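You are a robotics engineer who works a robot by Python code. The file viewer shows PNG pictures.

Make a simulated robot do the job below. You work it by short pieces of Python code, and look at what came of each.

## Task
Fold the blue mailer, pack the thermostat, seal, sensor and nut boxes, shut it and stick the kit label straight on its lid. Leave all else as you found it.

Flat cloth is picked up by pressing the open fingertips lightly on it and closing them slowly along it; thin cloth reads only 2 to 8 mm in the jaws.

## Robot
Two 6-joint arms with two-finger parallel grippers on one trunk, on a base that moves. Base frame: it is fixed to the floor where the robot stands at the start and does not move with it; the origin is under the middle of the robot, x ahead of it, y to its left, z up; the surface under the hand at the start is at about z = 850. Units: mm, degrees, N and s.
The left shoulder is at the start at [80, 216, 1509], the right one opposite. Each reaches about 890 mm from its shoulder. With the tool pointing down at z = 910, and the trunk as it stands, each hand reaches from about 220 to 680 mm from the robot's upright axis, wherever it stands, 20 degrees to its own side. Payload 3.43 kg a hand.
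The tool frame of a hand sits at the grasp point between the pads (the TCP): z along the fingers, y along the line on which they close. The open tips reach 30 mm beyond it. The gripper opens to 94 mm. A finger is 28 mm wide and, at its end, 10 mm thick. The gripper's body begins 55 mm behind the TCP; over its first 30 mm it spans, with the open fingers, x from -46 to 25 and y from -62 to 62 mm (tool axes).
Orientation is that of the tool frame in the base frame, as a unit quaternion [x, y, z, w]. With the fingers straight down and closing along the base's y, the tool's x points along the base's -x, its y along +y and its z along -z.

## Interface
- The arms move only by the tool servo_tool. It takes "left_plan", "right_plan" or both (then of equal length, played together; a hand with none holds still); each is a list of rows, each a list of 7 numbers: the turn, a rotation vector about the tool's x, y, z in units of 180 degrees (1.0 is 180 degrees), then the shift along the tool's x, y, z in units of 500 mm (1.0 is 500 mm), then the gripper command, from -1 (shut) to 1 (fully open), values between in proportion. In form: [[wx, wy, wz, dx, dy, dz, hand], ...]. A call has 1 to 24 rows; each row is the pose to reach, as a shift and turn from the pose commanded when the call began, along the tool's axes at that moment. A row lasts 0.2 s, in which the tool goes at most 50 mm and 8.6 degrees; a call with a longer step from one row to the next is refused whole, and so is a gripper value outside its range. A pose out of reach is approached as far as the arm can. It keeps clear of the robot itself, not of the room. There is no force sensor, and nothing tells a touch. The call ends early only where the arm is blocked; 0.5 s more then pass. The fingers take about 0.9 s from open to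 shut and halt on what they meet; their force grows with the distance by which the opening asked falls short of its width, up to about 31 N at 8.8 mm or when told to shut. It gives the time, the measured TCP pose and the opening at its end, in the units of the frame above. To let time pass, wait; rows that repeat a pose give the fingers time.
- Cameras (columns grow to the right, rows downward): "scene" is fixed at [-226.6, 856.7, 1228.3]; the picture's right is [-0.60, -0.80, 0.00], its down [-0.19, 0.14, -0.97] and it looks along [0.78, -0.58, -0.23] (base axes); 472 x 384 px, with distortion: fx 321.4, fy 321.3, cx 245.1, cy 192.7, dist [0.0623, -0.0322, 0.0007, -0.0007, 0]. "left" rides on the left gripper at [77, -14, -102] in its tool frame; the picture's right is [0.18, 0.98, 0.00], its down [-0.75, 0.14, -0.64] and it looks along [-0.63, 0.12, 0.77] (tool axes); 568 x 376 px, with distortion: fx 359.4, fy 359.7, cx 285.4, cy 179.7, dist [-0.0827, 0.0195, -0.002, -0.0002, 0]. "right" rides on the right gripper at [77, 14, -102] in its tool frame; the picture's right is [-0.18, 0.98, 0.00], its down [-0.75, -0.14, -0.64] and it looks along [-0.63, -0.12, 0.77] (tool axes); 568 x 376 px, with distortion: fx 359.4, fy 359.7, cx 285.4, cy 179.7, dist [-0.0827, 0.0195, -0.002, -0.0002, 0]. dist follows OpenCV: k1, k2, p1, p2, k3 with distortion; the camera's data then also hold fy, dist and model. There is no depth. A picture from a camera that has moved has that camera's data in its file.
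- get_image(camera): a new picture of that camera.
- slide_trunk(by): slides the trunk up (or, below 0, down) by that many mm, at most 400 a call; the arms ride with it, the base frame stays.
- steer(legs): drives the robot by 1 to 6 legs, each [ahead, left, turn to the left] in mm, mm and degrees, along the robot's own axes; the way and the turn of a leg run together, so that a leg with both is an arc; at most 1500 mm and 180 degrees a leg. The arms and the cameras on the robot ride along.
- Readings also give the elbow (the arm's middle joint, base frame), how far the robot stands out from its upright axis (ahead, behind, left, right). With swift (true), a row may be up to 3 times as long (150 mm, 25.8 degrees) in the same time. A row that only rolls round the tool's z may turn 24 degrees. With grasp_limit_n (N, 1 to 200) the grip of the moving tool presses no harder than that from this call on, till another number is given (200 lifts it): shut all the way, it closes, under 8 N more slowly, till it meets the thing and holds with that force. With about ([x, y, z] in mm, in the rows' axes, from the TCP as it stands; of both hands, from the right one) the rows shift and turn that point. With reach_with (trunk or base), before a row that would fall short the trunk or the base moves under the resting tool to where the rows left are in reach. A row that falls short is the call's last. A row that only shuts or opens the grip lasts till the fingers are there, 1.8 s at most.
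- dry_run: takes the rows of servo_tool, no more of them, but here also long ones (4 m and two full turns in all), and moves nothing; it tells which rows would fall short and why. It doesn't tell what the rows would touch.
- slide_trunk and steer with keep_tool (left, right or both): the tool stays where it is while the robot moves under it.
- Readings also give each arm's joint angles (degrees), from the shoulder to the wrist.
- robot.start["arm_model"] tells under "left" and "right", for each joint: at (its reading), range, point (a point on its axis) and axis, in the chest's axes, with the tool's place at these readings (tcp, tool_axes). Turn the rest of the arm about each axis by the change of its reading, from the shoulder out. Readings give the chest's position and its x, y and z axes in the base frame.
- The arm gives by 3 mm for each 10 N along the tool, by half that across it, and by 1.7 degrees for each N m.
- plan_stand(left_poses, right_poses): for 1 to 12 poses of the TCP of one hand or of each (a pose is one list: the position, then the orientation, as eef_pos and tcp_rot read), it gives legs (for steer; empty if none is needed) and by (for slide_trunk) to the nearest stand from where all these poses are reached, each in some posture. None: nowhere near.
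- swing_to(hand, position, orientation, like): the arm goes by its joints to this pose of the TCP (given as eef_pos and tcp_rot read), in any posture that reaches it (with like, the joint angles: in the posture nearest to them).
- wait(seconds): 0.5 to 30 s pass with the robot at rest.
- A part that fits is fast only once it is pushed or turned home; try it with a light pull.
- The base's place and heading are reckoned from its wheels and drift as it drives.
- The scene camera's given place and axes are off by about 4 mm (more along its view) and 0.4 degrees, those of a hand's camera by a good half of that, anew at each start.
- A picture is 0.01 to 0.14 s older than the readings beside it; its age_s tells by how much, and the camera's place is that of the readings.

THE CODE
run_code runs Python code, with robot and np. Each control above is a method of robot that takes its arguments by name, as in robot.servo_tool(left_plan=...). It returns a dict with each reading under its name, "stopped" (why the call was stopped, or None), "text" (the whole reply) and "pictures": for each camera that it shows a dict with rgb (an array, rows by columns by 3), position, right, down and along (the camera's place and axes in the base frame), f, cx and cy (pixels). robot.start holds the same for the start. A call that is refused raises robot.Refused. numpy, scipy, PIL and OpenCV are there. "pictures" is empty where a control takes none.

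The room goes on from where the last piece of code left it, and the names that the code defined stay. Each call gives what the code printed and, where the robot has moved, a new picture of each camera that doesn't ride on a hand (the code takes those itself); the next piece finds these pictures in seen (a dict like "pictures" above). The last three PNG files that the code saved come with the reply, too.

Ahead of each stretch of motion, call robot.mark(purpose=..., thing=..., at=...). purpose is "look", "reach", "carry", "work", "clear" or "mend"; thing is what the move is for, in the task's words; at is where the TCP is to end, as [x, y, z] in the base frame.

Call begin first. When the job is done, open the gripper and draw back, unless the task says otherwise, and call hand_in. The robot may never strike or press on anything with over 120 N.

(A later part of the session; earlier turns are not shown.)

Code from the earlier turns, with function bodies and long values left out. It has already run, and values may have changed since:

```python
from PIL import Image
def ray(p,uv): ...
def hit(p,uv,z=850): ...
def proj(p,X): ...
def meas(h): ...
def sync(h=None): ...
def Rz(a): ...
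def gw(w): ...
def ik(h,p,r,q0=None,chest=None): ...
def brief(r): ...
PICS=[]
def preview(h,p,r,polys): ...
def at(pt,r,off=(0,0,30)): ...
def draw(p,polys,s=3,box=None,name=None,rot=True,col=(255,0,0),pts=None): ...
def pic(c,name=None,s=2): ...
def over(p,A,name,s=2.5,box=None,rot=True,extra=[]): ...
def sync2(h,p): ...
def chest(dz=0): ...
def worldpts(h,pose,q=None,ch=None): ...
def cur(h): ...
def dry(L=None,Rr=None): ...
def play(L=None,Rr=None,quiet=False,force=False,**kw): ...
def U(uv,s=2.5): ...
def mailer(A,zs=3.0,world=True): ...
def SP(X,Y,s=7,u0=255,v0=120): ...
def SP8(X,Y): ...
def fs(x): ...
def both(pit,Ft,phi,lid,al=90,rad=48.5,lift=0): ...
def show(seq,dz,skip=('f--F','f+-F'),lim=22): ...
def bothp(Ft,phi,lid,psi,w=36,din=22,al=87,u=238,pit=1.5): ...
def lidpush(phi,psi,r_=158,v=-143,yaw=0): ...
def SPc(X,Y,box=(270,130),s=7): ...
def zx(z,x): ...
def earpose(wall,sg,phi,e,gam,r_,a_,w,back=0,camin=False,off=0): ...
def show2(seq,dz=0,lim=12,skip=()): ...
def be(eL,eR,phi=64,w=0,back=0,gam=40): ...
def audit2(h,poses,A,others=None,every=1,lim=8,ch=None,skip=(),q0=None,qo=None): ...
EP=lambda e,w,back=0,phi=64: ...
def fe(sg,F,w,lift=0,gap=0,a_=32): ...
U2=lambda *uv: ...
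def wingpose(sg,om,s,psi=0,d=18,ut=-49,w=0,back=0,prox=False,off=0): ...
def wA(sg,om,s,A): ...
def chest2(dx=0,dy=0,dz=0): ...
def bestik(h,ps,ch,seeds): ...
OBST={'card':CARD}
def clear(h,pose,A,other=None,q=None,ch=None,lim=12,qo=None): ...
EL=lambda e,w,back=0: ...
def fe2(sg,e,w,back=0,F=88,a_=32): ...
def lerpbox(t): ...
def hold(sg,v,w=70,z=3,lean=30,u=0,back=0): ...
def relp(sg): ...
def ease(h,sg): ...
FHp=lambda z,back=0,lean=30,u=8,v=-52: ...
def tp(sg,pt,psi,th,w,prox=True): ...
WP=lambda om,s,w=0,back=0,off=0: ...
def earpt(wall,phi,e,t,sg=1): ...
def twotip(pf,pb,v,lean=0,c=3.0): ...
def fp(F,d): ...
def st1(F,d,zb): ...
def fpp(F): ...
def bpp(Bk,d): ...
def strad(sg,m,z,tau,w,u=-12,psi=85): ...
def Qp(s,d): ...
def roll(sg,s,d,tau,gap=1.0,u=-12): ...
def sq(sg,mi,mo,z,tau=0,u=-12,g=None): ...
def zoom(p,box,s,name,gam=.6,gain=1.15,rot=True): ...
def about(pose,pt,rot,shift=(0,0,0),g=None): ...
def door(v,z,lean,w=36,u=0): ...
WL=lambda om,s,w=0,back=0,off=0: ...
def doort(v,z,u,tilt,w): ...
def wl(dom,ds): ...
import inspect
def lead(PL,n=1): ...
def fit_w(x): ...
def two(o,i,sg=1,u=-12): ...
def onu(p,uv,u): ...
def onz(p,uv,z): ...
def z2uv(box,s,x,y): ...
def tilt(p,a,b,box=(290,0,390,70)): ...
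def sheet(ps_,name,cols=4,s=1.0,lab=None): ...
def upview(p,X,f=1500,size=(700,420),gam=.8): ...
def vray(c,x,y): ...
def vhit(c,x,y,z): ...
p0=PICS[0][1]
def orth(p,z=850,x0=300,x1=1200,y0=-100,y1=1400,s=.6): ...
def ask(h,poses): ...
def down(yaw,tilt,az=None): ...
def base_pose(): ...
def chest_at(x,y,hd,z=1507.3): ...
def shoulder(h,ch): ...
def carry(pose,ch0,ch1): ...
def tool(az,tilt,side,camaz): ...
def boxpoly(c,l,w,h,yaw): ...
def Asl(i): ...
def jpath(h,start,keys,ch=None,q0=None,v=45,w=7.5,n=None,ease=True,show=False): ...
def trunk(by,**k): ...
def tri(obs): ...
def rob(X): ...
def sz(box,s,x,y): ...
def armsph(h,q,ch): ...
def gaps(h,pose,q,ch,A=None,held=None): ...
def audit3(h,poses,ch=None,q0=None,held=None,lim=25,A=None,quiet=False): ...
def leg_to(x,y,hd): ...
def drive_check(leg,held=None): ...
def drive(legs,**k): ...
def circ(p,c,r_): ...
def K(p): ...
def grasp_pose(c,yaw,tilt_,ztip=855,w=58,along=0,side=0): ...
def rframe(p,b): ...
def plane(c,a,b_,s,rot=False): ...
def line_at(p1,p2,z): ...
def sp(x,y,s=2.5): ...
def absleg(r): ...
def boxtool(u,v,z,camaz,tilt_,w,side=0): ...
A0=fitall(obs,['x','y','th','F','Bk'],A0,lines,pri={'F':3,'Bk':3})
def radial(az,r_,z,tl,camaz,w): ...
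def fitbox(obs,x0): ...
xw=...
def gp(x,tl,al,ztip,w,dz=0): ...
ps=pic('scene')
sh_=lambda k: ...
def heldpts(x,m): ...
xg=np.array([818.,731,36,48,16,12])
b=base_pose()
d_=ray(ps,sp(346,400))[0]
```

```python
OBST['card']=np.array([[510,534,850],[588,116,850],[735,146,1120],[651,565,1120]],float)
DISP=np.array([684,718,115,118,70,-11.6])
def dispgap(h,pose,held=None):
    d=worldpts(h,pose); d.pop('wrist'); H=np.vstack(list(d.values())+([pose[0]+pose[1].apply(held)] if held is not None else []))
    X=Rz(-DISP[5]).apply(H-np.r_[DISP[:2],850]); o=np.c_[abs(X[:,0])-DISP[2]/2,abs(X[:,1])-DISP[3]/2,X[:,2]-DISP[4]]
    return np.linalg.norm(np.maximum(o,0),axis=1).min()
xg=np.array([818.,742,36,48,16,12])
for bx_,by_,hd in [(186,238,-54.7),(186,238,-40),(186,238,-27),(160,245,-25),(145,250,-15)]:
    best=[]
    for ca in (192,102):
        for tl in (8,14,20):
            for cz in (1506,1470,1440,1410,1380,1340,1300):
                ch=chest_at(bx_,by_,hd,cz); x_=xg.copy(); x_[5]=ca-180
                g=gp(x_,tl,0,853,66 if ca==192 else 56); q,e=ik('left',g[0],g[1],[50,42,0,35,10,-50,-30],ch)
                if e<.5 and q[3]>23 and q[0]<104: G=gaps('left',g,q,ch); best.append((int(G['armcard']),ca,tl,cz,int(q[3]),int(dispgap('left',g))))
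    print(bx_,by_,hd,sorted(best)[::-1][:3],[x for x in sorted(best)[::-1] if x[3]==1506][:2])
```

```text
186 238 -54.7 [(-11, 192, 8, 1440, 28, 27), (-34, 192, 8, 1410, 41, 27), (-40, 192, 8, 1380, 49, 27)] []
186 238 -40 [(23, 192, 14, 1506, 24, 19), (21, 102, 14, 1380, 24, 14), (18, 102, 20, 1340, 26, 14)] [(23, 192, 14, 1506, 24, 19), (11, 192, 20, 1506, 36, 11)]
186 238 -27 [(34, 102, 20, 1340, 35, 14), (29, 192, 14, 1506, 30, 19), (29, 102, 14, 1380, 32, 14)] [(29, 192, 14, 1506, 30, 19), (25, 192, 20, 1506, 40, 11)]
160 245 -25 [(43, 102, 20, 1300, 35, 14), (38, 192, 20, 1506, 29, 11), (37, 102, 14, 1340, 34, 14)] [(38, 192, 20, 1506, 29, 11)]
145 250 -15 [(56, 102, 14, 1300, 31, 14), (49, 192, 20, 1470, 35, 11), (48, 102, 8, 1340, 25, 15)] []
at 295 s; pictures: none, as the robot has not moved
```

```python
c0=cur('left'); g_=gw(68)
rel=[(c0[0],c0[1],g_),(c0[0],c0[1],g_)]
keys=[boxtool(14,40,85,180,20.5,68),boxtool(-30,15,190,180,15,68,side=-8),('q',[-35,26,0,112,-4,-112,82],gw(68)),('q',[-8,29,0,113,0,-112,55],gw(68)),('q',[66,28,0,108,0,-112,-15],gw(68))]
PL=rel+jpath('left',rel[-1],keys)
Q=audit3('left',PL,lim=22); print(np.round(PL[-1][0]))
G=[gaps('left',k,q,None) for k,q in zip(PL,Q)]
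if min(g['lid'] for g in G)>20 and Q[:,5].min()>-114 and min(g['wall'] for g in G)>25:
    robot.mark(purpose='reach',thing='nut box',at=[800,700,1200])
    r=play(PL); leg=[0.,0.,27.5]; CH3=drive_check(leg)
```

```text
0 [ 442. -142.  903.]  {'walls': 19, 'bench': 19} [ 16.  67. -87.]
   1 [ 442. -142.  903.]  {'walls': 19, 'bench': 19} [ 16.  67. -87.]
   2 [ 437. -142.  924.]  {'walls': 18} [ 16.  72. -91.]
left 32 rows; ik 0.0 {'armcard': 68, 'handcard': 166, 'wall': 55, 'lid': 37, 'walls': 18, 'bench': 19} q min [ -45.   15.    0.   67.  -20. -112.  -15.] max [ 66.  29.   0. 113.   0. -87. 101.]
[ 931.  403. 1220.]
dry: every row is in reach 
t=303.1 stop=None
 l [ 928.6  404.3 1218.6] w=68.0 err=[-2.9  1.1 -0.9] 0.1deg q=[  66.   28.    0.  108.    0. -112.  -15.]
 r [  56.3 -352.  1010.8] w=80.5 err=[-0.1 -1.2 -1.1] 0.1deg q=[  35.   10.    0.   98.    0. -110. -125.]
left 13 rows; ik 0.0 {'armcard': 67, 'handcard': 150, 'wall': 89, 'lid': 348, 'walls': 448, 'bench': 301} q min [  66.   28.    0.  109.    0. -112.  -15.] max [  66.   28.    0.  109.    0. -112.  -15.]
right 13 rows; ik 0.0 {'armcard': 475, 'handcard': 524, 'wall': 517, 'lid': 78, 'walls': 70, 'bench': 128} q min [  35.   10.    0.   98.    0. -111. -125.] max [  35.   10.    0.   98.    0. -111. -125.]
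end [ 187.  239. 1506.] left tcp [ 768.  728. 1219.]
at 303 s; pictures: scene
```

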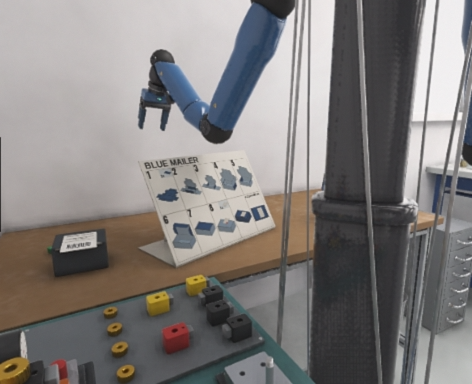

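```python
r=drive([leg]); brief(r)
pl=pic('left','l.png',2); pr=pic('right','r.png',2.5); sync2('left',pl); sync('right')
sh=shoulder('left',chest()); print(np.round(sh))
```

```text
base [185.4 235.8 -26.8] t 305.0 stopped None
t=305.0 stop=None
 l [ 766.7  730.8 1221. ] w=68.0 err=[-2.  -0.2  1.3] 0.1deg q=[  66.   28.    0.  109.    0. -112.  -15.]
 r [ 348.7 -344.4 1010.6] w=80.5 err=[ 2.1 -0.3 -0.5] 0.1deg q=[  35.   10.    0.   98.    0. -110. -125.]
reading vs picture [ 0.2 -0.4  0.5] [-0.  -0.1 -0.1]
[ 355.  394. 1505.]
at 305 s; pictures: scene, l.png, r.png
```

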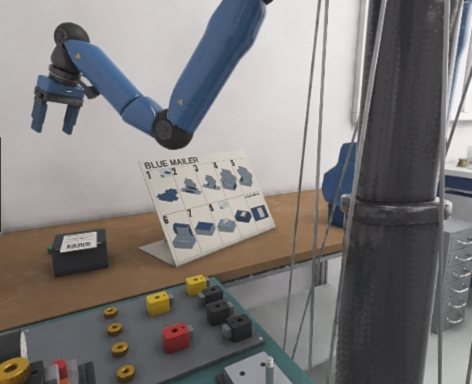

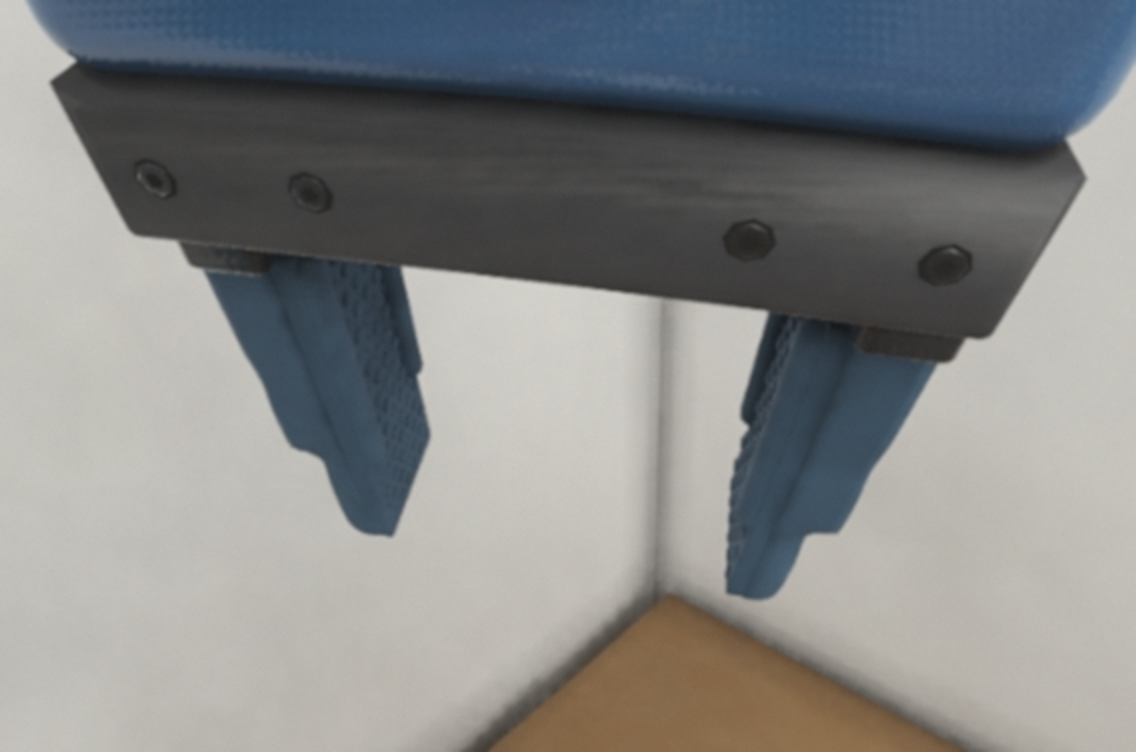

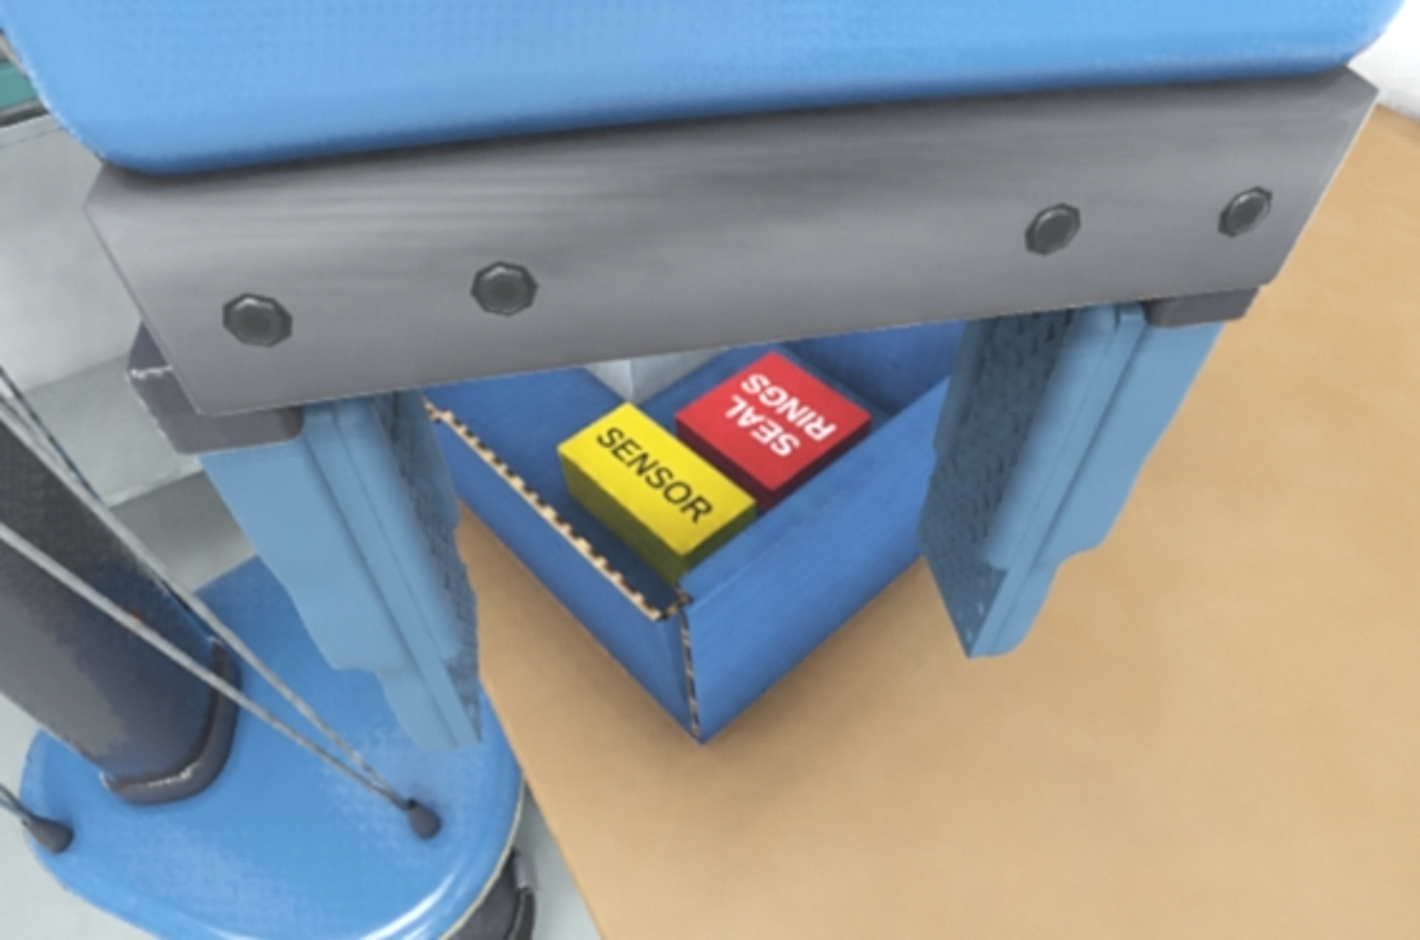

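```python
print('bench corner',np.round(hit(pl,U2(672,594),850)),np.round(hit(pl,U2(492,750),850)))
m=meas('left')
fing=[m[0]+m[1].apply([[14,s*34,30],[-14,s*34,30],[-14,s*34,-55],[14,s*34,-55]]) for s in (1,-1)]; ps=pic('scene')
draw(ps,fing+[OBST['card']]+boxpoly(DISP[:2],*DISP[2:]),4,(0,20,300,290),'s3.png',rot=False)
keys=[gp(xg,10,-35,853,68,250),gp(xg,1,-26,853,68,135)]
PL=jpath('left',cur('left'),keys,v=40); Q=audit3('left',PL,lim=40)
if min(gaps('left',k,q,None)['armcard'] for k,q in zip(PL,Q))>30:
    robot.mark(purpose='reach',thing='nut box',at=PL[-1][0].tolist())
    r=play(PL); pl=pic('left'); sync2('left',pl); draw(pl,boxpoly(xg[:2],*xg[2:])+boxpoly(DISP[:2],*DISP[2:]),2.5,None,'l.png')
```

```text
bench corner [[1112.  876.  850.]] [[906. 906. 850.]]
left 7 rows; ik 0.0 {'armcard': 51, 'handcard': 125, 'wall': 234, 'lid': 500, 'walls': 599, 'bench': 138} q min [  65.   28.    0.   63.    0. -112.  -26.] max [ 67.  34.   0. 106.   5. -95. -18.]
dry: every row is in reach 
t=307.0 stop=None
 l [ 788.9  737.9 1017.2] w=68.0 err=[-3.2  1.4 -1. ] 0.3deg q=[ 65.  33.   0.  63.   0. -96. -26.]
 r [ 348.3 -343.9 1010.9] w=80.5 err=[-0.4  0.5  0.3] 0.3deg q=[  35.   10.    0.   98.    0. -110. -125.]
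reading vs picture [ 0.5  1.2 -0. ] [ 0.2 -0.   0.1]
at 307 s; pictures: scene, s3.png, l.png
```

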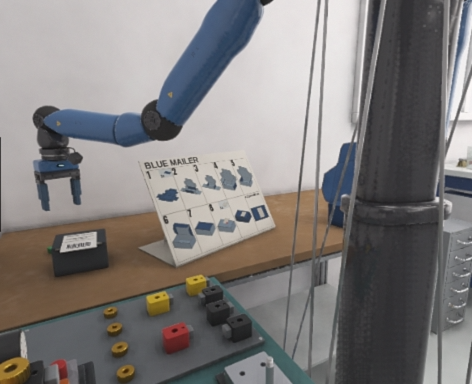

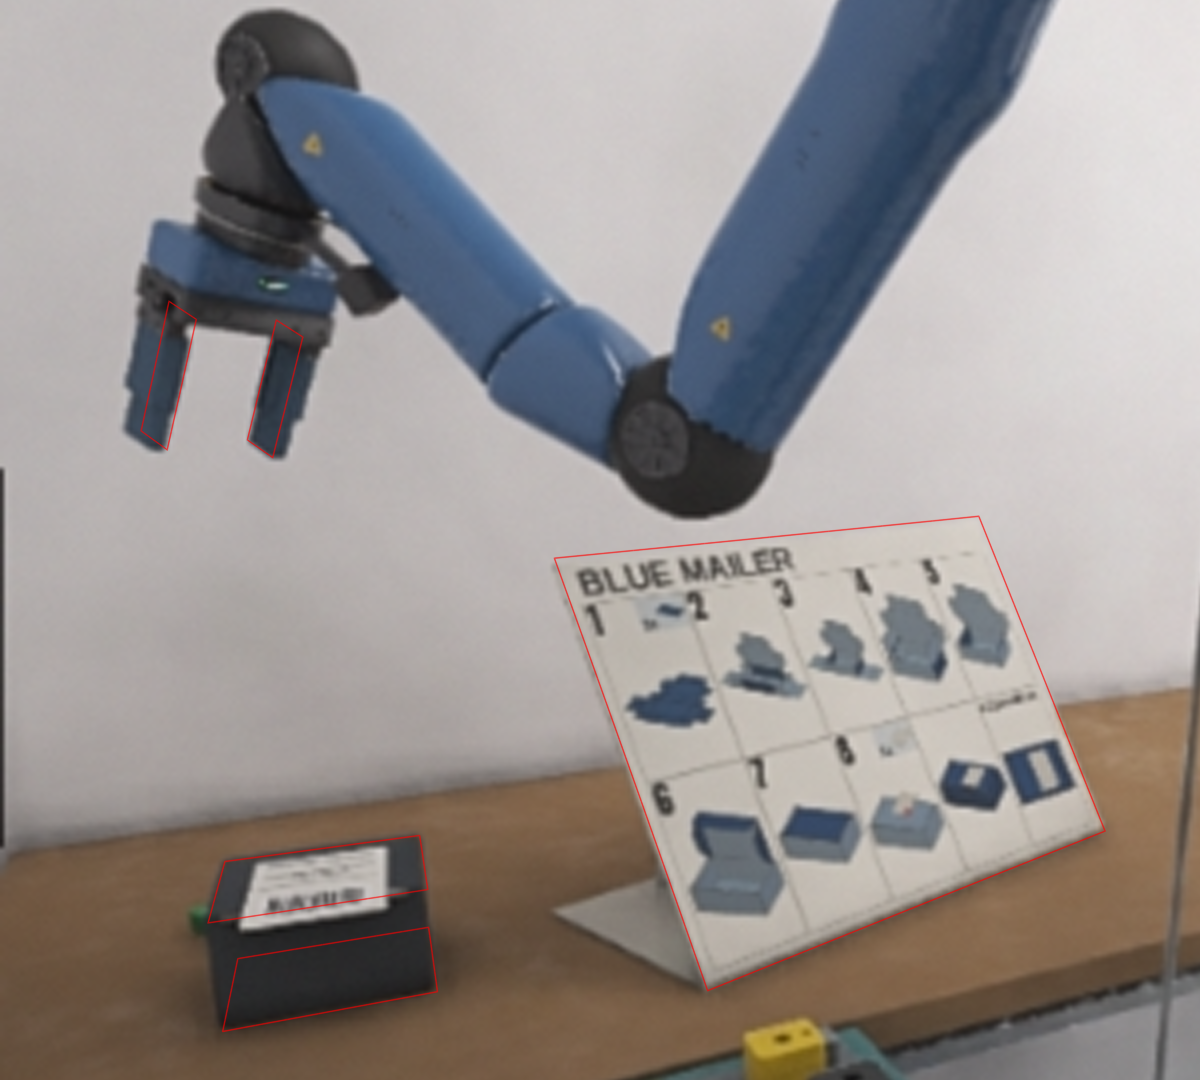

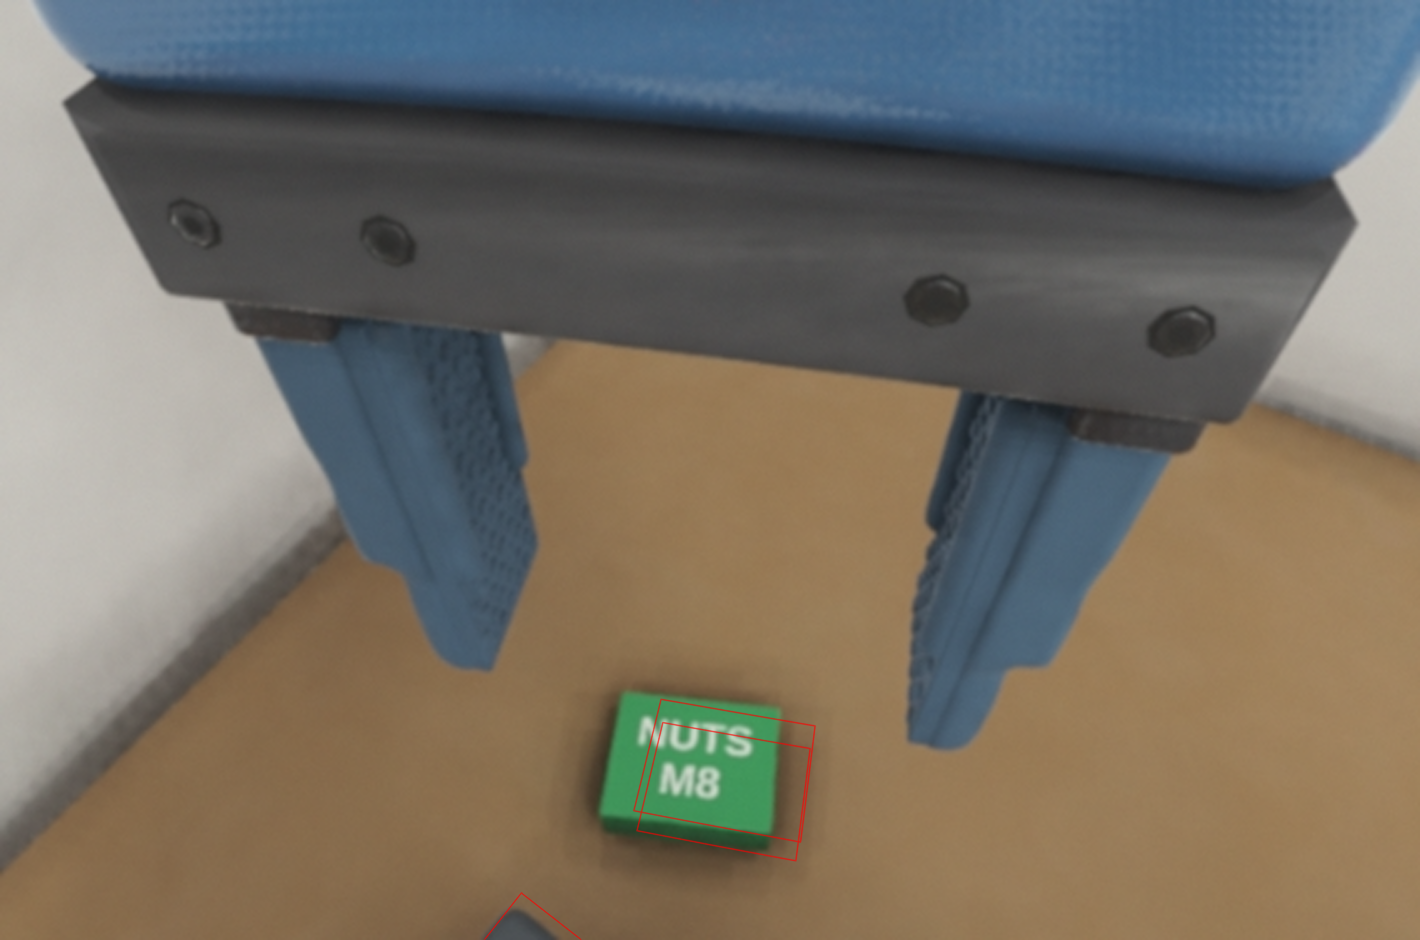

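```python
xg=fitbox([(pl,U((623,691)),1,1,1),(pl,U((782,709)),1,-1,1),(pl,U((773,832)),-1,-1,1),(pl,U((599,814)),-1,1,1),(pl,U((769,850)),-1,-1,0),(pl,U((603,831)),-1,1,0)],[818,750,38,48,15,16])
print('disp corner',np.round(hit(pl,U((515,906)),919)))
for tl in (10,12,14,16):
    g=gp(xg,tl,0,853,68); q,e=ik('left',g[0],g[1]); print(tl,np.round(q),round(e,1),int(gaps('left',g,q,None)['armcard']),int(dispgap('left',g)))
GN=gp(xg,14,0,853,68)
PL=jpath('left',cur('left'),[gp(xg,6,-5,853,68,55),GN],v=28); Q=audit3('left',PL,lim=100); print([int(dispgap('left',k)) for k in PL])
```

```text
[817.1 752.2  39.2  50.   14.4  16.2] [ 0.2 -0.2  0.2  0.2  0.1 -0.5 -0.1  0.4 -0.3 -0.1 -0.2  0.1]
disp corner [[749. 764. 919.]]
10 [ 66.  46.   0.  12.   5. -49. -26.] 3.9 55 24
12 [ 67.  44.   0.  16.   6. -50. -27.] 0.0 49 21
14 [ 67.  39.   0.  27.   7. -53. -27.] 0.0 35 19
16 [ 67.  36.   0.  32.   8. -54. -28.] 0.0 31 16
   0 [ 794.  741. 1005.]  {'armcard': 51} [ 35.  59. -92.]
   1 [803. 747. 980.]  {'armcard': 49, 'bench': 99} [ 37.  51. -85.]
   2 [808. 750. 954.]  {'armcard': 47, 'bench': 72} [ 38.  43. -77.]
   3 [810. 750. 926.]  {'armcard': 42, 'bench': 44} [ 38.  37. -69.]
   4 [811. 750. 899.]  {'armcard': 38, 'bench': 16} [ 39.  30. -59.]
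   5 [810. 750. 885.]  {'armcard': 35, 'bench': 3} [ 39.  27. -53.]
left 6 rows; ik 0.0 {'armcard': 35, 'handcard': 128, 'wall': 221, 'lid': 519, 'walls': 625, 'bench': 3} q min [ 65.  35.   0.  27.   0. -92. -27.] max [ 67.  39.   0.  59.   7. -53. -23.]
[59, 43, 39, 37, 32, 19]
at 307 s; pictures: none, as the robot has not moved
```

```python
robot.mark(purpose='reach',thing='nut box',at=GN[0].tolist())
r=play(PL); pl=pic('left'); draw(pl,boxpoly(xg[:2],*xg[2:])+boxpoly(DISP[:2],*DISP[2:]),2.5,None,'l.png'); ps=pic('scene'); zoom(ps,(0,100,200,300),5,'s.png',rot=False,gam=.8,gain=1.05)
m=meas('left'); print(np.round(m[0]+m[1].apply([0,0,30]),1))
```

```text
dry: every row is in reach 
t=308.7 stop=None
 l [815.4 749.5 884.8] w=68.0 err=[ 5.3 -0.7 -0.7] 0.2deg q=[ 66.  40.   0.  26.   7. -52. -27.]
 r [ 348.7 -343.9 1012.2] w=80.5 err=[0.  0.5 1.6] 0.3deg q=[  35.   10.    0.   98.    0. -110. -125.]
[822.4 751.5 855.7]
at 309 s; pictures: scene, l.png, s.png
```

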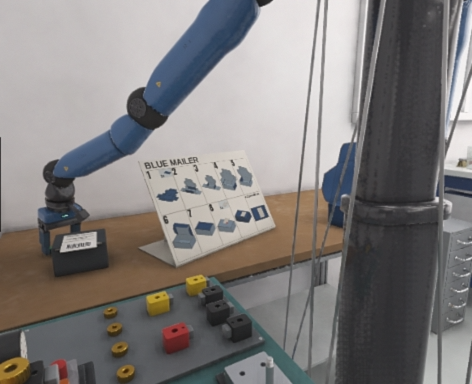

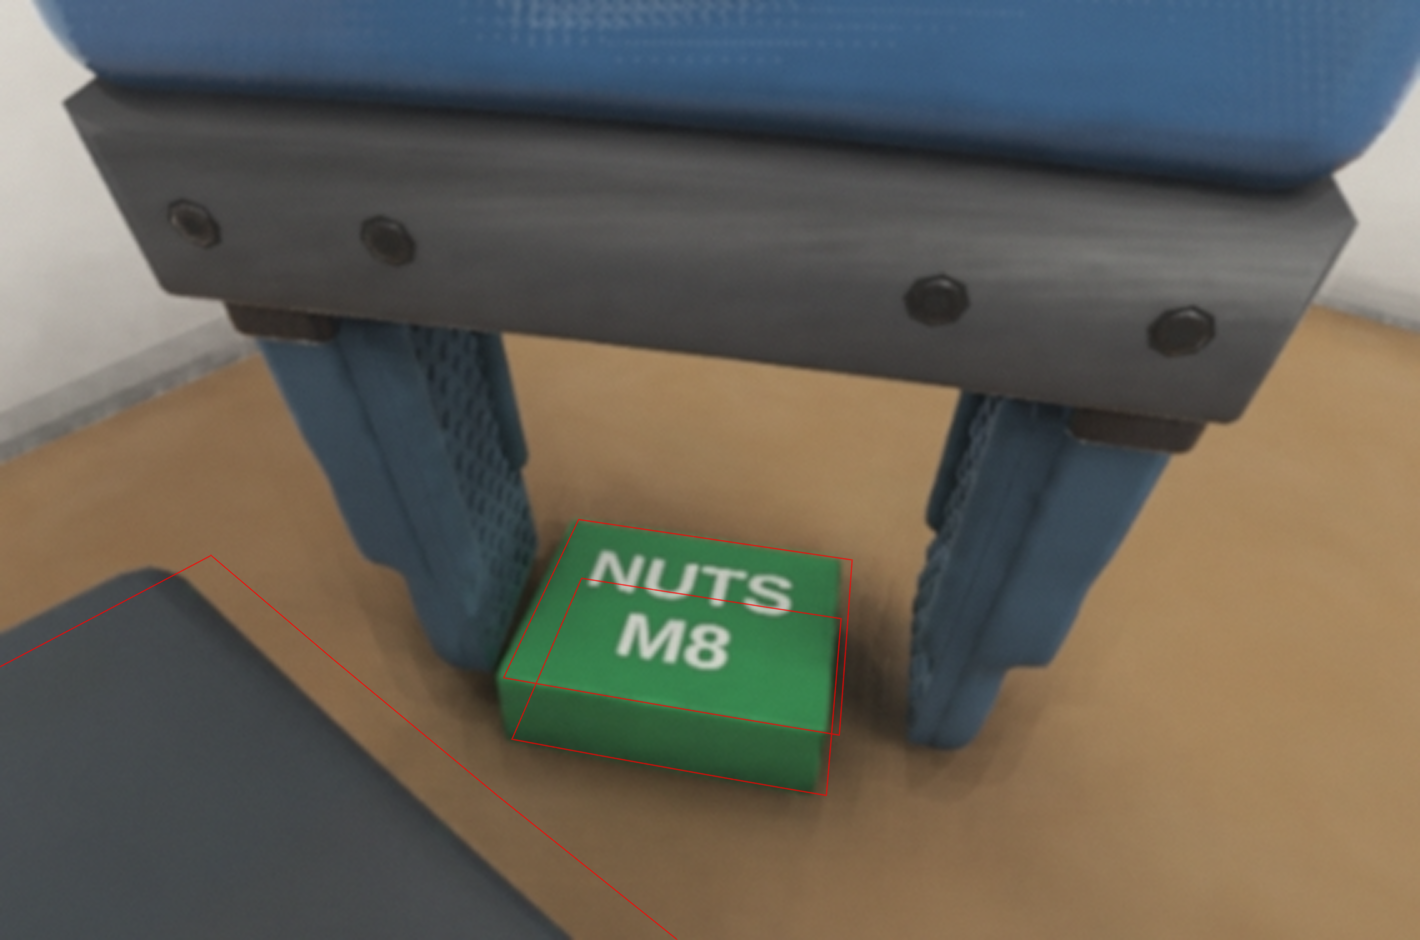

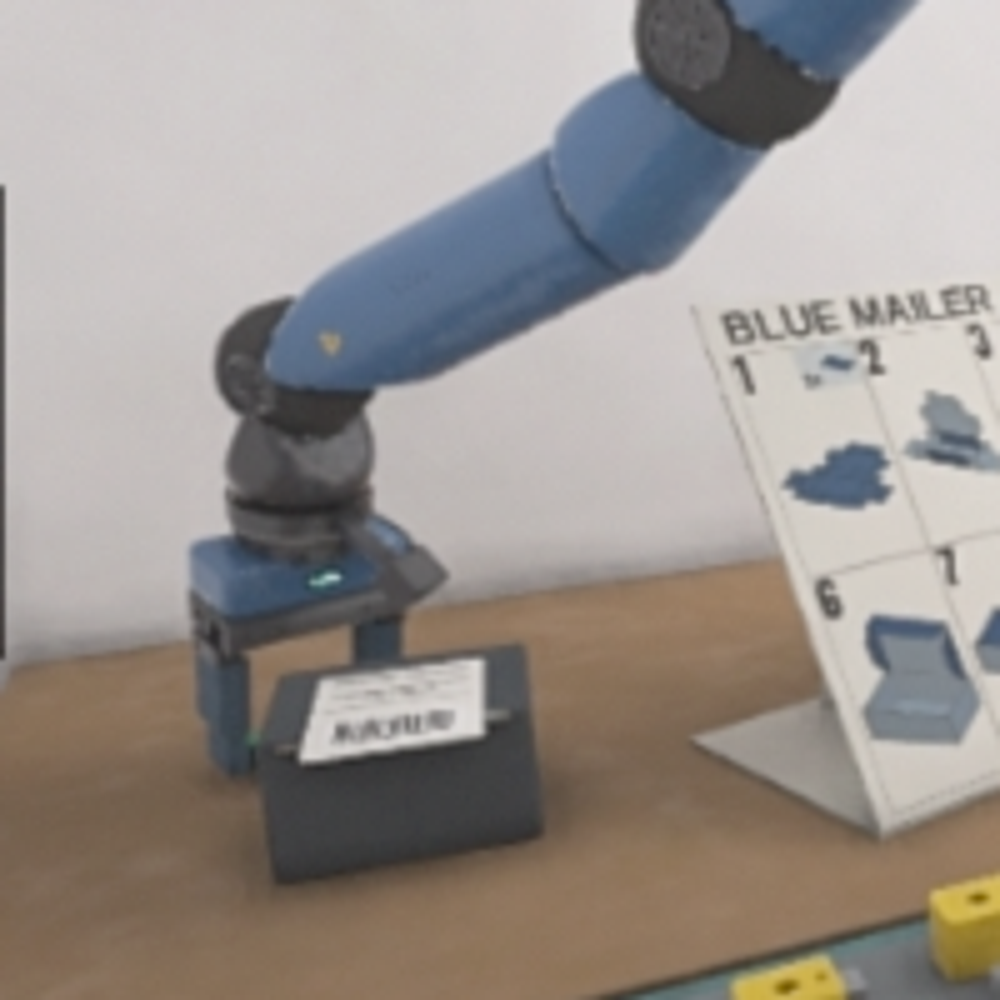

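```python
g0=cur('left')
r=play([(g0[0],g0[1],-1.)],grasp_limit_n=15); m=meas('left'); HELD=heldpts(xg,m); NUT_T=m[1].inv().apply(np.r_[xg[:2],850]-m[0]); print(np.round(NUT_T,1))
keys=[sh_(gp(xg,7,-5,853,68,55)),sh_(gp(xg,3,-24,853,68,150)),('q',[60,29,0,100,0,-112,-18],-1.),('q',[15,29,0,111,0,-112,0],-1.)]
PL=jpath('left',cur('left'),keys); Q=audit3('left',PL,held=HELD,lim=30); print([int(dispgap('left',k,HELD)) for k in PL[:6]])
G=[gaps('left',k,q,None,None,HELD) for k,q in zip(PL,Q)]
if 45<r['left_gripper_width']<53 and min(g['armcard'] for g in G)>25 and min(g['wall'] for g in G)>25:
    robot.mark(purpose='carry',thing='nut box',at=PL[-1][0].tolist())
    r=play(PL); pl=pic('left','l.png',1.5); leg=leg_to(-143,-224,4); print(leg); CH4=drive_check(leg,HELD)
```

```text
dry: every row is in reach 
t=310.2 stop=None
 l [815.5 749.5 885.5] w=49.3 err=[ 5.4 -0.7  0. ] 0.2deg q=[ 66.  40.   0.  24.   7. -52. -27.]
 r [ 348.5 -344.1 1012.1] w=80.5 err=[-0.2  0.3  1.5] 0.3deg q=[  35.   10.    0.   98.    0. -110. -125.]
[ 6.4  2.2 35. ]
   0 [811. 750. 907.]  {'bench': 20} [ 38.  33. -62.]
left 18 rows; ik 0.0 {'armcard': 38, 'handcard': 125, 'wall': 117, 'lid': 351, 'walls': 454, 'bench': 20} q min [  15.   29.    0.   33.   -0. -112.  -25.] max [ 66.  38.   0. 111.   5. -62.  -0.]
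[32, 27, 45, 86, 129, 171]
dry: every row is in reach 
t=314.4 stop=None
 l [ 881.5  283.6 1247.5] w=49.3 err=[ 1.1 -0.7  1.3] 0.4deg q=[  15.   29.    0.  111.    0. -112.   -0.]
 r [ 348.8 -343.7 1012.3] w=80.5 err=[0.1 0.7 1.7] 0.3deg q=[  35.   10.    0.   98.    0. -110. -125.]
[-233.92286456503638, -522.0198708659469, 30.8]
left 13 rows; ik 0.0 {'armcard': 100, 'handcard': 89, 'wall': 116, 'lid': 232, 'walls': 331, 'bench': 308} q min [  15.   29.    0.  111.    0. -112.   -0.] max [  15.   29.    0.  111.    0. -112.   -0.]
right 13 rows; ik 0.0 {'armcard': 473, 'handcard': 521, 'wall': 512, 'lid': 74, 'walls': 69, 'bench': 129} q min [  35.   10.    0.   98.    0. -111. -125.] max [  35.   10.    0.   98.    0. -111. -125.]
end [-142. -220. 1506.] left tcp [ 433.  173. 1247.]
at 314 s; pictures: scene, l.png
```

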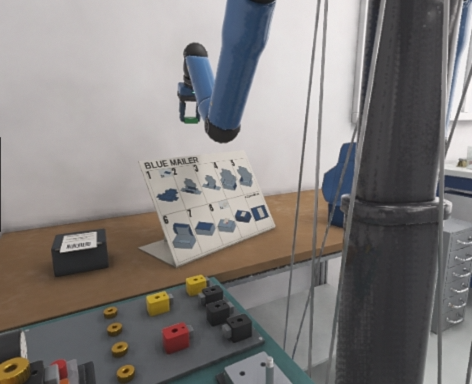

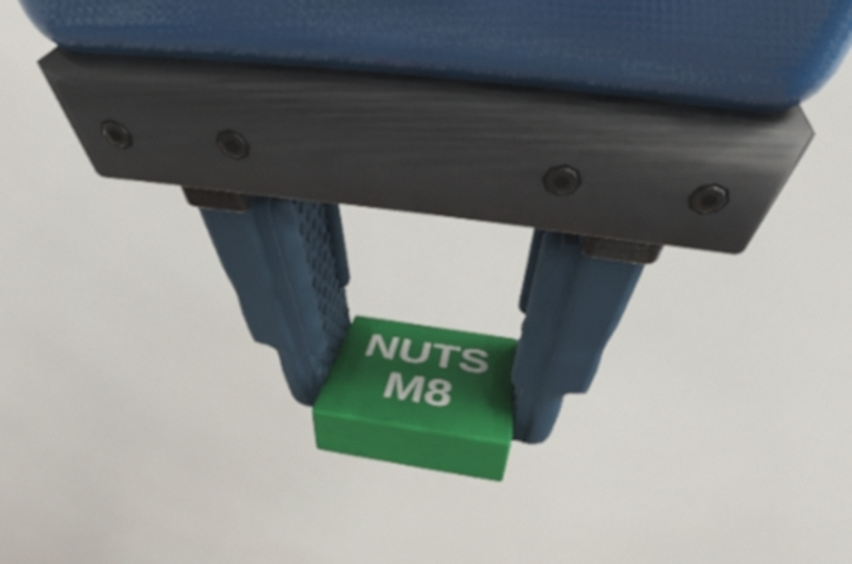

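```python
def hingept(A=None):
    M=mailer(A or A0,zs=1.5,world=False); return (M['Lid'][0]+M['Lid'][1])/2
def lidax(L): r_=np.radians(L); return np.array([np.cos(r_),0,np.sin(r_)]),np.array([-np.sin(r_),0,np.cos(r_)])
def lidpt(L,a,b,v): e,n=lidax(L); return hingept()+a*e+b*n+np.array([0,v,0])
def gcmd(w): return gw(w) if w>0 else -1.
def flappose(sg,L,phi,w,a0=100,b0=44,beta=22,back=0):
    e,n=lidax(L); ph=np.radians(phi); be=np.radians(beta); f=np.array([0,sg,0])*np.cos(ph)+n*np.sin(ph)
    up=e*np.cos(be)+f*np.sin(be); pt=lidpt(L,a0,0,sg*107)+b0*f+back*up
    return at(pt,zx(-up,f*np.cos(be)-e*np.sin(be)),(0,0,30))+(gcmd(w),)
def tuckpose(L,tau,d,w,v=-10,cam=-1):
    t,_=lidax(L+tau); return at(lidpt(L,149,0,v)+d*t,zx(-t,(0,cam,0)),(0,0,30))+(gcmd(w),)
def lidA(L,fl=0,fr=None,tk=0): return dict(A0,Lid=L-A0['Bk'],FlL=fl,FlR=fl if fr is None else fr,Tuck=tk)
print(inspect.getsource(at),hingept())
for cz in (1506,1450):
    ch=chest_at(-143,-224,4,cz); print('trunk',cz)
    seq=[(96,p) for p in (0,25,50,80,105)]+[(L,105) for L in (110,125,145)]
    LL=[flappose(1,L,p,0) for L,p in seq]; RR=[flappose(-1,L,p,0) for L,p in seq]; AA=[lidA(L,p) for L,p in seq]
    Q=audit2('left',LL,AA,others=RR,ch=ch,q0=[0,30,0,80,20,-100,-90],qo=[0,30,0,80,-20,-100,90],skip=('f+-Fl','f--Fl')); print(np.round(Q[[0,4,7]]))
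    for cam in (-1,1):
        TT=[tuckpose(145,t,18,0,cam=cam) for t in (0,15,30,45,55,65)]
        Q=audit2('right',TT,[lidA(145,90,tk=t) for t in (0,15,30,45,55,65)],ch=ch,q0=[-30,0,0,80,-60,-50,0],skip=('f+-Tuck','f--Tuck')); print(np.round(Q[[0,3,5]]))
```

```text
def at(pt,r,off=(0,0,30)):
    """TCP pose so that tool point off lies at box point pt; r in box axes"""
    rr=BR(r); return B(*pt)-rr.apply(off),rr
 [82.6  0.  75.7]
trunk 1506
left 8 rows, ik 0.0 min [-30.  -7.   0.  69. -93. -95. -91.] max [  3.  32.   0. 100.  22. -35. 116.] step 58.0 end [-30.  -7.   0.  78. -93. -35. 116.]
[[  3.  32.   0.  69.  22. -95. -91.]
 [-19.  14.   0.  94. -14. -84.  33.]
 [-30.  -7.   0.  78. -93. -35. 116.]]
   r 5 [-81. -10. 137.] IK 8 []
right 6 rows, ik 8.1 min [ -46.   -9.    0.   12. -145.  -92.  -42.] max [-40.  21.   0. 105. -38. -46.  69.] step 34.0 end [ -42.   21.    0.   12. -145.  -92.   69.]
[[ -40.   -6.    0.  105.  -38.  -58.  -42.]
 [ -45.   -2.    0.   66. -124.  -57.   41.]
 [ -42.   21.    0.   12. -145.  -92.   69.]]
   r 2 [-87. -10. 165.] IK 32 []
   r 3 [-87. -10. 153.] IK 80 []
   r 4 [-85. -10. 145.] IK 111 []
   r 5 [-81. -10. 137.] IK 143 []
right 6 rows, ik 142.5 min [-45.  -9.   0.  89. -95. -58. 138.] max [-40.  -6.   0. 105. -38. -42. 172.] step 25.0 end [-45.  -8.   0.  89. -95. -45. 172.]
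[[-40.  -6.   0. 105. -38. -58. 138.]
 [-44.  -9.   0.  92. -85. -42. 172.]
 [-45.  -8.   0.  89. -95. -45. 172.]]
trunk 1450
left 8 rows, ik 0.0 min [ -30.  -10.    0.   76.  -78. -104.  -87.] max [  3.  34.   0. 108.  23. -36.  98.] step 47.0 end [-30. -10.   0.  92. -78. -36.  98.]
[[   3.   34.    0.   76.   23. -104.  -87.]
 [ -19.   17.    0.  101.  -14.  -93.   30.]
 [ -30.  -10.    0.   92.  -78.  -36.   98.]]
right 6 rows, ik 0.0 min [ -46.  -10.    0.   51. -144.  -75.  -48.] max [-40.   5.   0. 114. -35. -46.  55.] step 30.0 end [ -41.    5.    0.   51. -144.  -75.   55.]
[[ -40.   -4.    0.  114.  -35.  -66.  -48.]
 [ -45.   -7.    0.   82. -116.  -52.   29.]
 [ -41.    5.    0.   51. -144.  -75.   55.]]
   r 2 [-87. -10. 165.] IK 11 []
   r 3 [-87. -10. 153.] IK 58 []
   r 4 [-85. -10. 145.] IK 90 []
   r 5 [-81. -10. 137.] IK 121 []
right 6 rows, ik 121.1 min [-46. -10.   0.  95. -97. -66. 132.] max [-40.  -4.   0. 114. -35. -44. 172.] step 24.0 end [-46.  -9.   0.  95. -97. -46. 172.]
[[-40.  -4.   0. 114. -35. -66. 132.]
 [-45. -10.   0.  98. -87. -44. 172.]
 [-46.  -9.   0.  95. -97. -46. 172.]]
at 314 s; pictures: none, as the robot has not moved
```

```python
robot.mark(purpose='carry',thing='nut box',at=[433,173,1197])
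r=drive([leg]); r=trunk(-50); brief(r); print(chest()[0])
pl=pic('left'); pr=pic('right','r.png',2); ps=pic('scene'); sync2('left',pl); sync2('right',pr)
m=meas('left'); fing=[m[0]+m[1].apply([[14,s*25,30],[-14,s*25,30],[-14,s*25,-55],[14,s*25,-55]]) for s in (1,-1)]
draw(ps,list(mailer(A0).values())+fing,5,(220,40,460,250),'s2.png',rot=False);
```

```text
base [-151.6 -251.5    3.5] t 318.9 stopped None
t=320.2 stop=None
 l [ 425.3  133.9 1198.1] w=49.3 err=[ 1.2 -0.6  1.7] 0.4deg q=[  15.   29.    0.  111.   -0. -112.   -0.]
 r [ 281.3 -676.6  961.1] w=80.5 err=[-0.4  0.1 -0.1] 0.2deg q=[  35.   10.    0.   98.    0. -110. -125.]
[-152.5 -253.3 1456.9]
reading vs picture [ 0.3 -2.2 -0.3] [0.1 0.  0.1]
reading vs picture [-0.8 -0.3 -0.2] [ 0.  -0.1  0.1]
at 320 s; pictures: scene, r.png, s2.png
```

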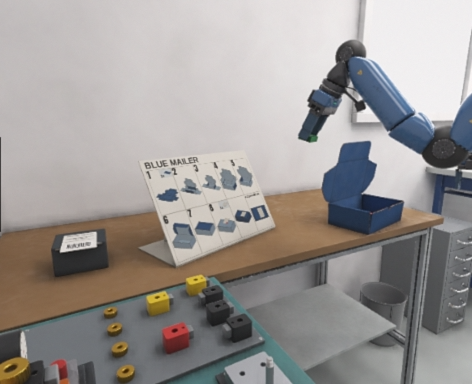

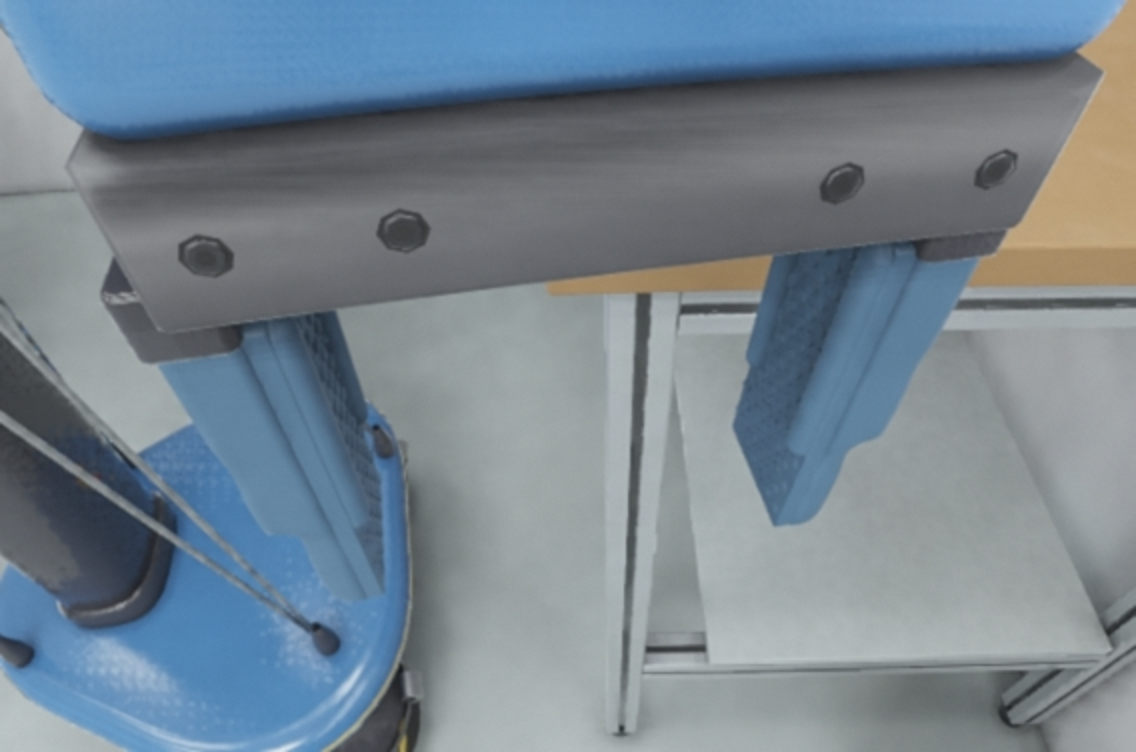

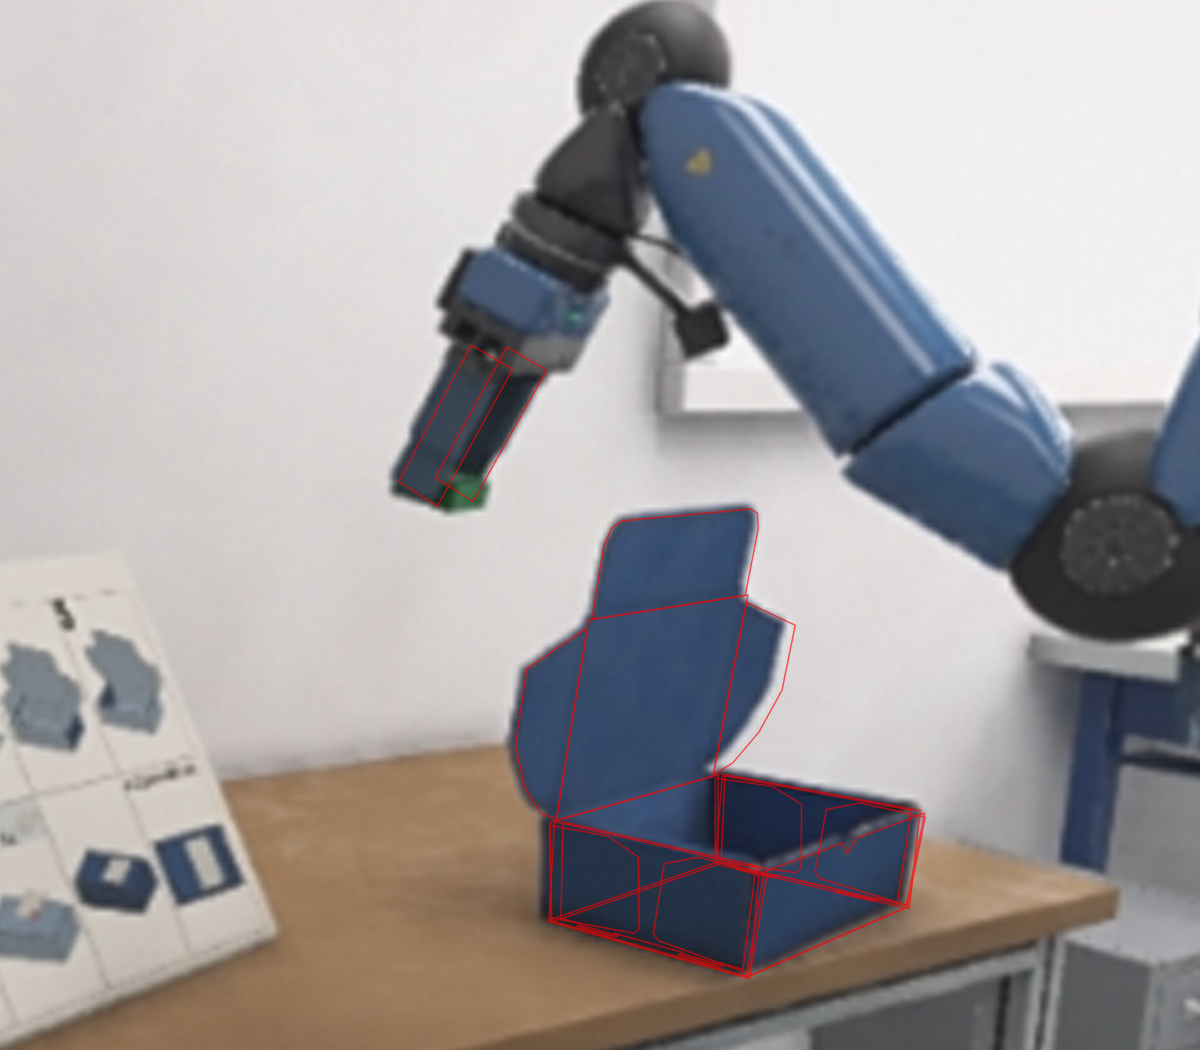

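```python
A0['FlR']=4
LK=boxtool(-42,45,125,180,14,0)
SR=flappose(-1,96,0,50,back=62)
PL=jpath('left',cur('left'),[boxtool(-70,130,240,180,22,0),LK]); 
PR=jpath('right',cur('right'),[('q',[15,24,0,100,-10,-111,-105],gw(60)),SR],n=len(PL))
PL=jpath('left',cur('left'),[boxtool(-70,130,240,180,22,0),LK],n=len(PR))
audit3('left',PL,held=HELD,lim=30); Q=audit3('right',PR,lim=30); print(np.round(Q[-1])); audit2('left',PL,A0,others=PR); dry(PL,PR)
pol=[v for k,v in mailer(A0).items() if k in('F','Bk','oL','oR','base','FlR','FlL','Lid')]
Image.fromarray(np.hstack([preview('left',LK[0],LK[1],pol),preview('right',SR[0],SR[1],pol)])).save('a.png')
```

```text
left 12 rows; ik 0.0 {'armcard': 366, 'handcard': 270, 'wall': 544, 'lid': 84, 'walls': 45, 'bench': 118} q min [ -19.   10.    0.  100.   -5. -114.   -0.] max [  13.   27.    0.  126.   -0. -100.   18.]
right 12 rows; ik 0.0 {'armcard': 565, 'handcard': 497, 'wall': 367, 'lid': 40, 'walls': 162, 'bench': 198} q min [   1.   11.    0.   79.  -10. -111. -123.] max [  33.   37.    0.  100.   24. -109.  -84.]
[   1.   37.    0.   79.   24. -109.  -84.]
left 12 rows, ik 0.0 min [ -19.   10.    0.  100.   -5. -114.   -0.] max [  13.   27.    0.  126.   -0. -100.   18.] step 7.0 end [ -19.   13.    0.  100.   -5. -100.   18.]
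dry: every row is in reach
at 320 s; pictures: scene, a.png
```

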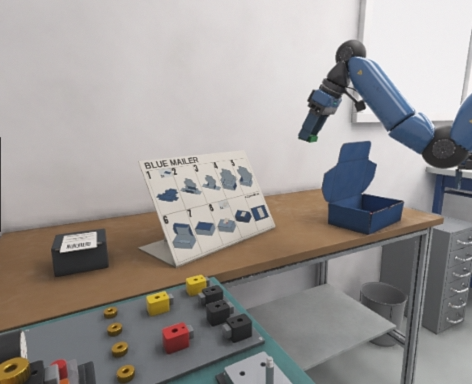

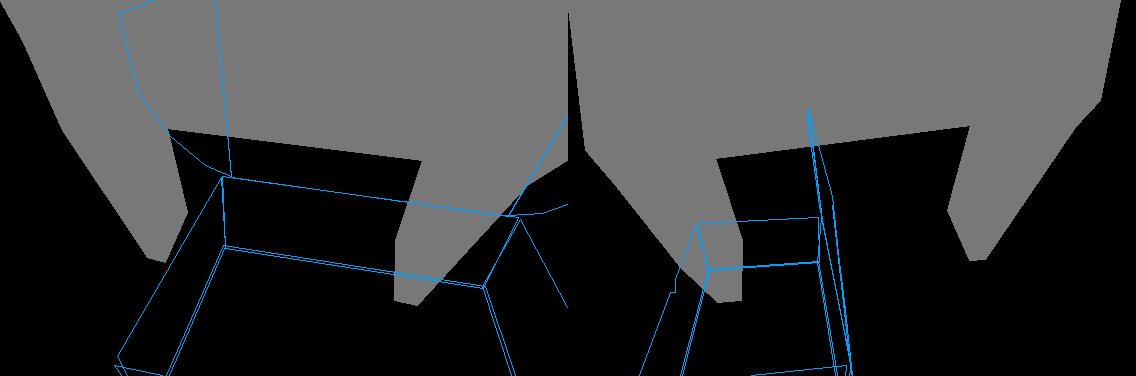

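```python
PL=jpath('left',cur('left'),[LK],n=len(PR)); Q=audit3('left',PL,held=HELD,lim=30)
if min(gaps('left',k,q,None,None,HELD)['lid'] for k,q in zip(PL,Q))>35:
    robot.mark(purpose='carry',thing='nut box',at=LK[0].tolist())
    r=play(PL,PR); pl=pic('left'); pr=pic('right'); sync2('left',pl); sync2('right',pr); over(pl,A0,'l.png'); over(pr,A0,'r.png')
```

```text
6 [ 425.  -35. 1085.]  {'lid': 24} [  20.  104. -105.]
left 12 rows; ik 0.0 {'armcard': 335, 'handcard': 246, 'wall': 512, 'lid': 24, 'walls': 45, 'bench': 118} q min [ -19.   13.    0.  100.   -5. -111.    1.] max [  13.   28.    0.  111.   -0. -100.   18.]
at 320 s; pictures: none, as the robot has not moved
```

```python
PL=jpath('left',cur('left'),[('q',[-3,18,0,109,-3,-106,9],-1.),LK],n=len(PR)); Q=audit3('left',PL,held=HELD,lim=30)
if min(gaps('left',k,q,None,None,HELD)['lid'] for k,q in zip(PL,Q))>35:
    robot.mark(purpose='carry',thing='nut box',at=LK[0].tolist())
    r=play(PL,PR); pl=pic('left'); pr=pic('right'); sync2('left',pl); sync2('right',pr); over(pl,A0,'l.png'); over(pr,A0,'r.png')
```

```text
left 12 rows; ik 0.0 {'armcard': 345, 'handcard': 256, 'wall': 530, 'lid': 41, 'walls': 45, 'bench': 118} q min [ -19.   13.    0.  100.   -5. -112.    0.] max [  14.   28.    0.  111.   -0. -100.   18.]
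dry: every row is in reach 
t=323.5 stop=None
 l [ 373.9 -143.6 1004.4] w=49.3 err=[-1.8 -1.6  0.3] 0.2deg q=[ -19.   13.    0.  100.   -5. -100.   18.]
 r [ 503. -363. 1111.] w=50.0 err=[-0.9  1.1  1. ] 0.3deg q=[   1.   37.    0.   79.   24. -110.  -83.]
reading vs picture [ 0.1 -0.3 -0.8] [-0.   0.1 -0.1]
reading vs picture [-0.7  0.5 -0.3] [ 0.1 -0.1  0. ]
at 324 s; pictures: scene, l.png, r.png
```

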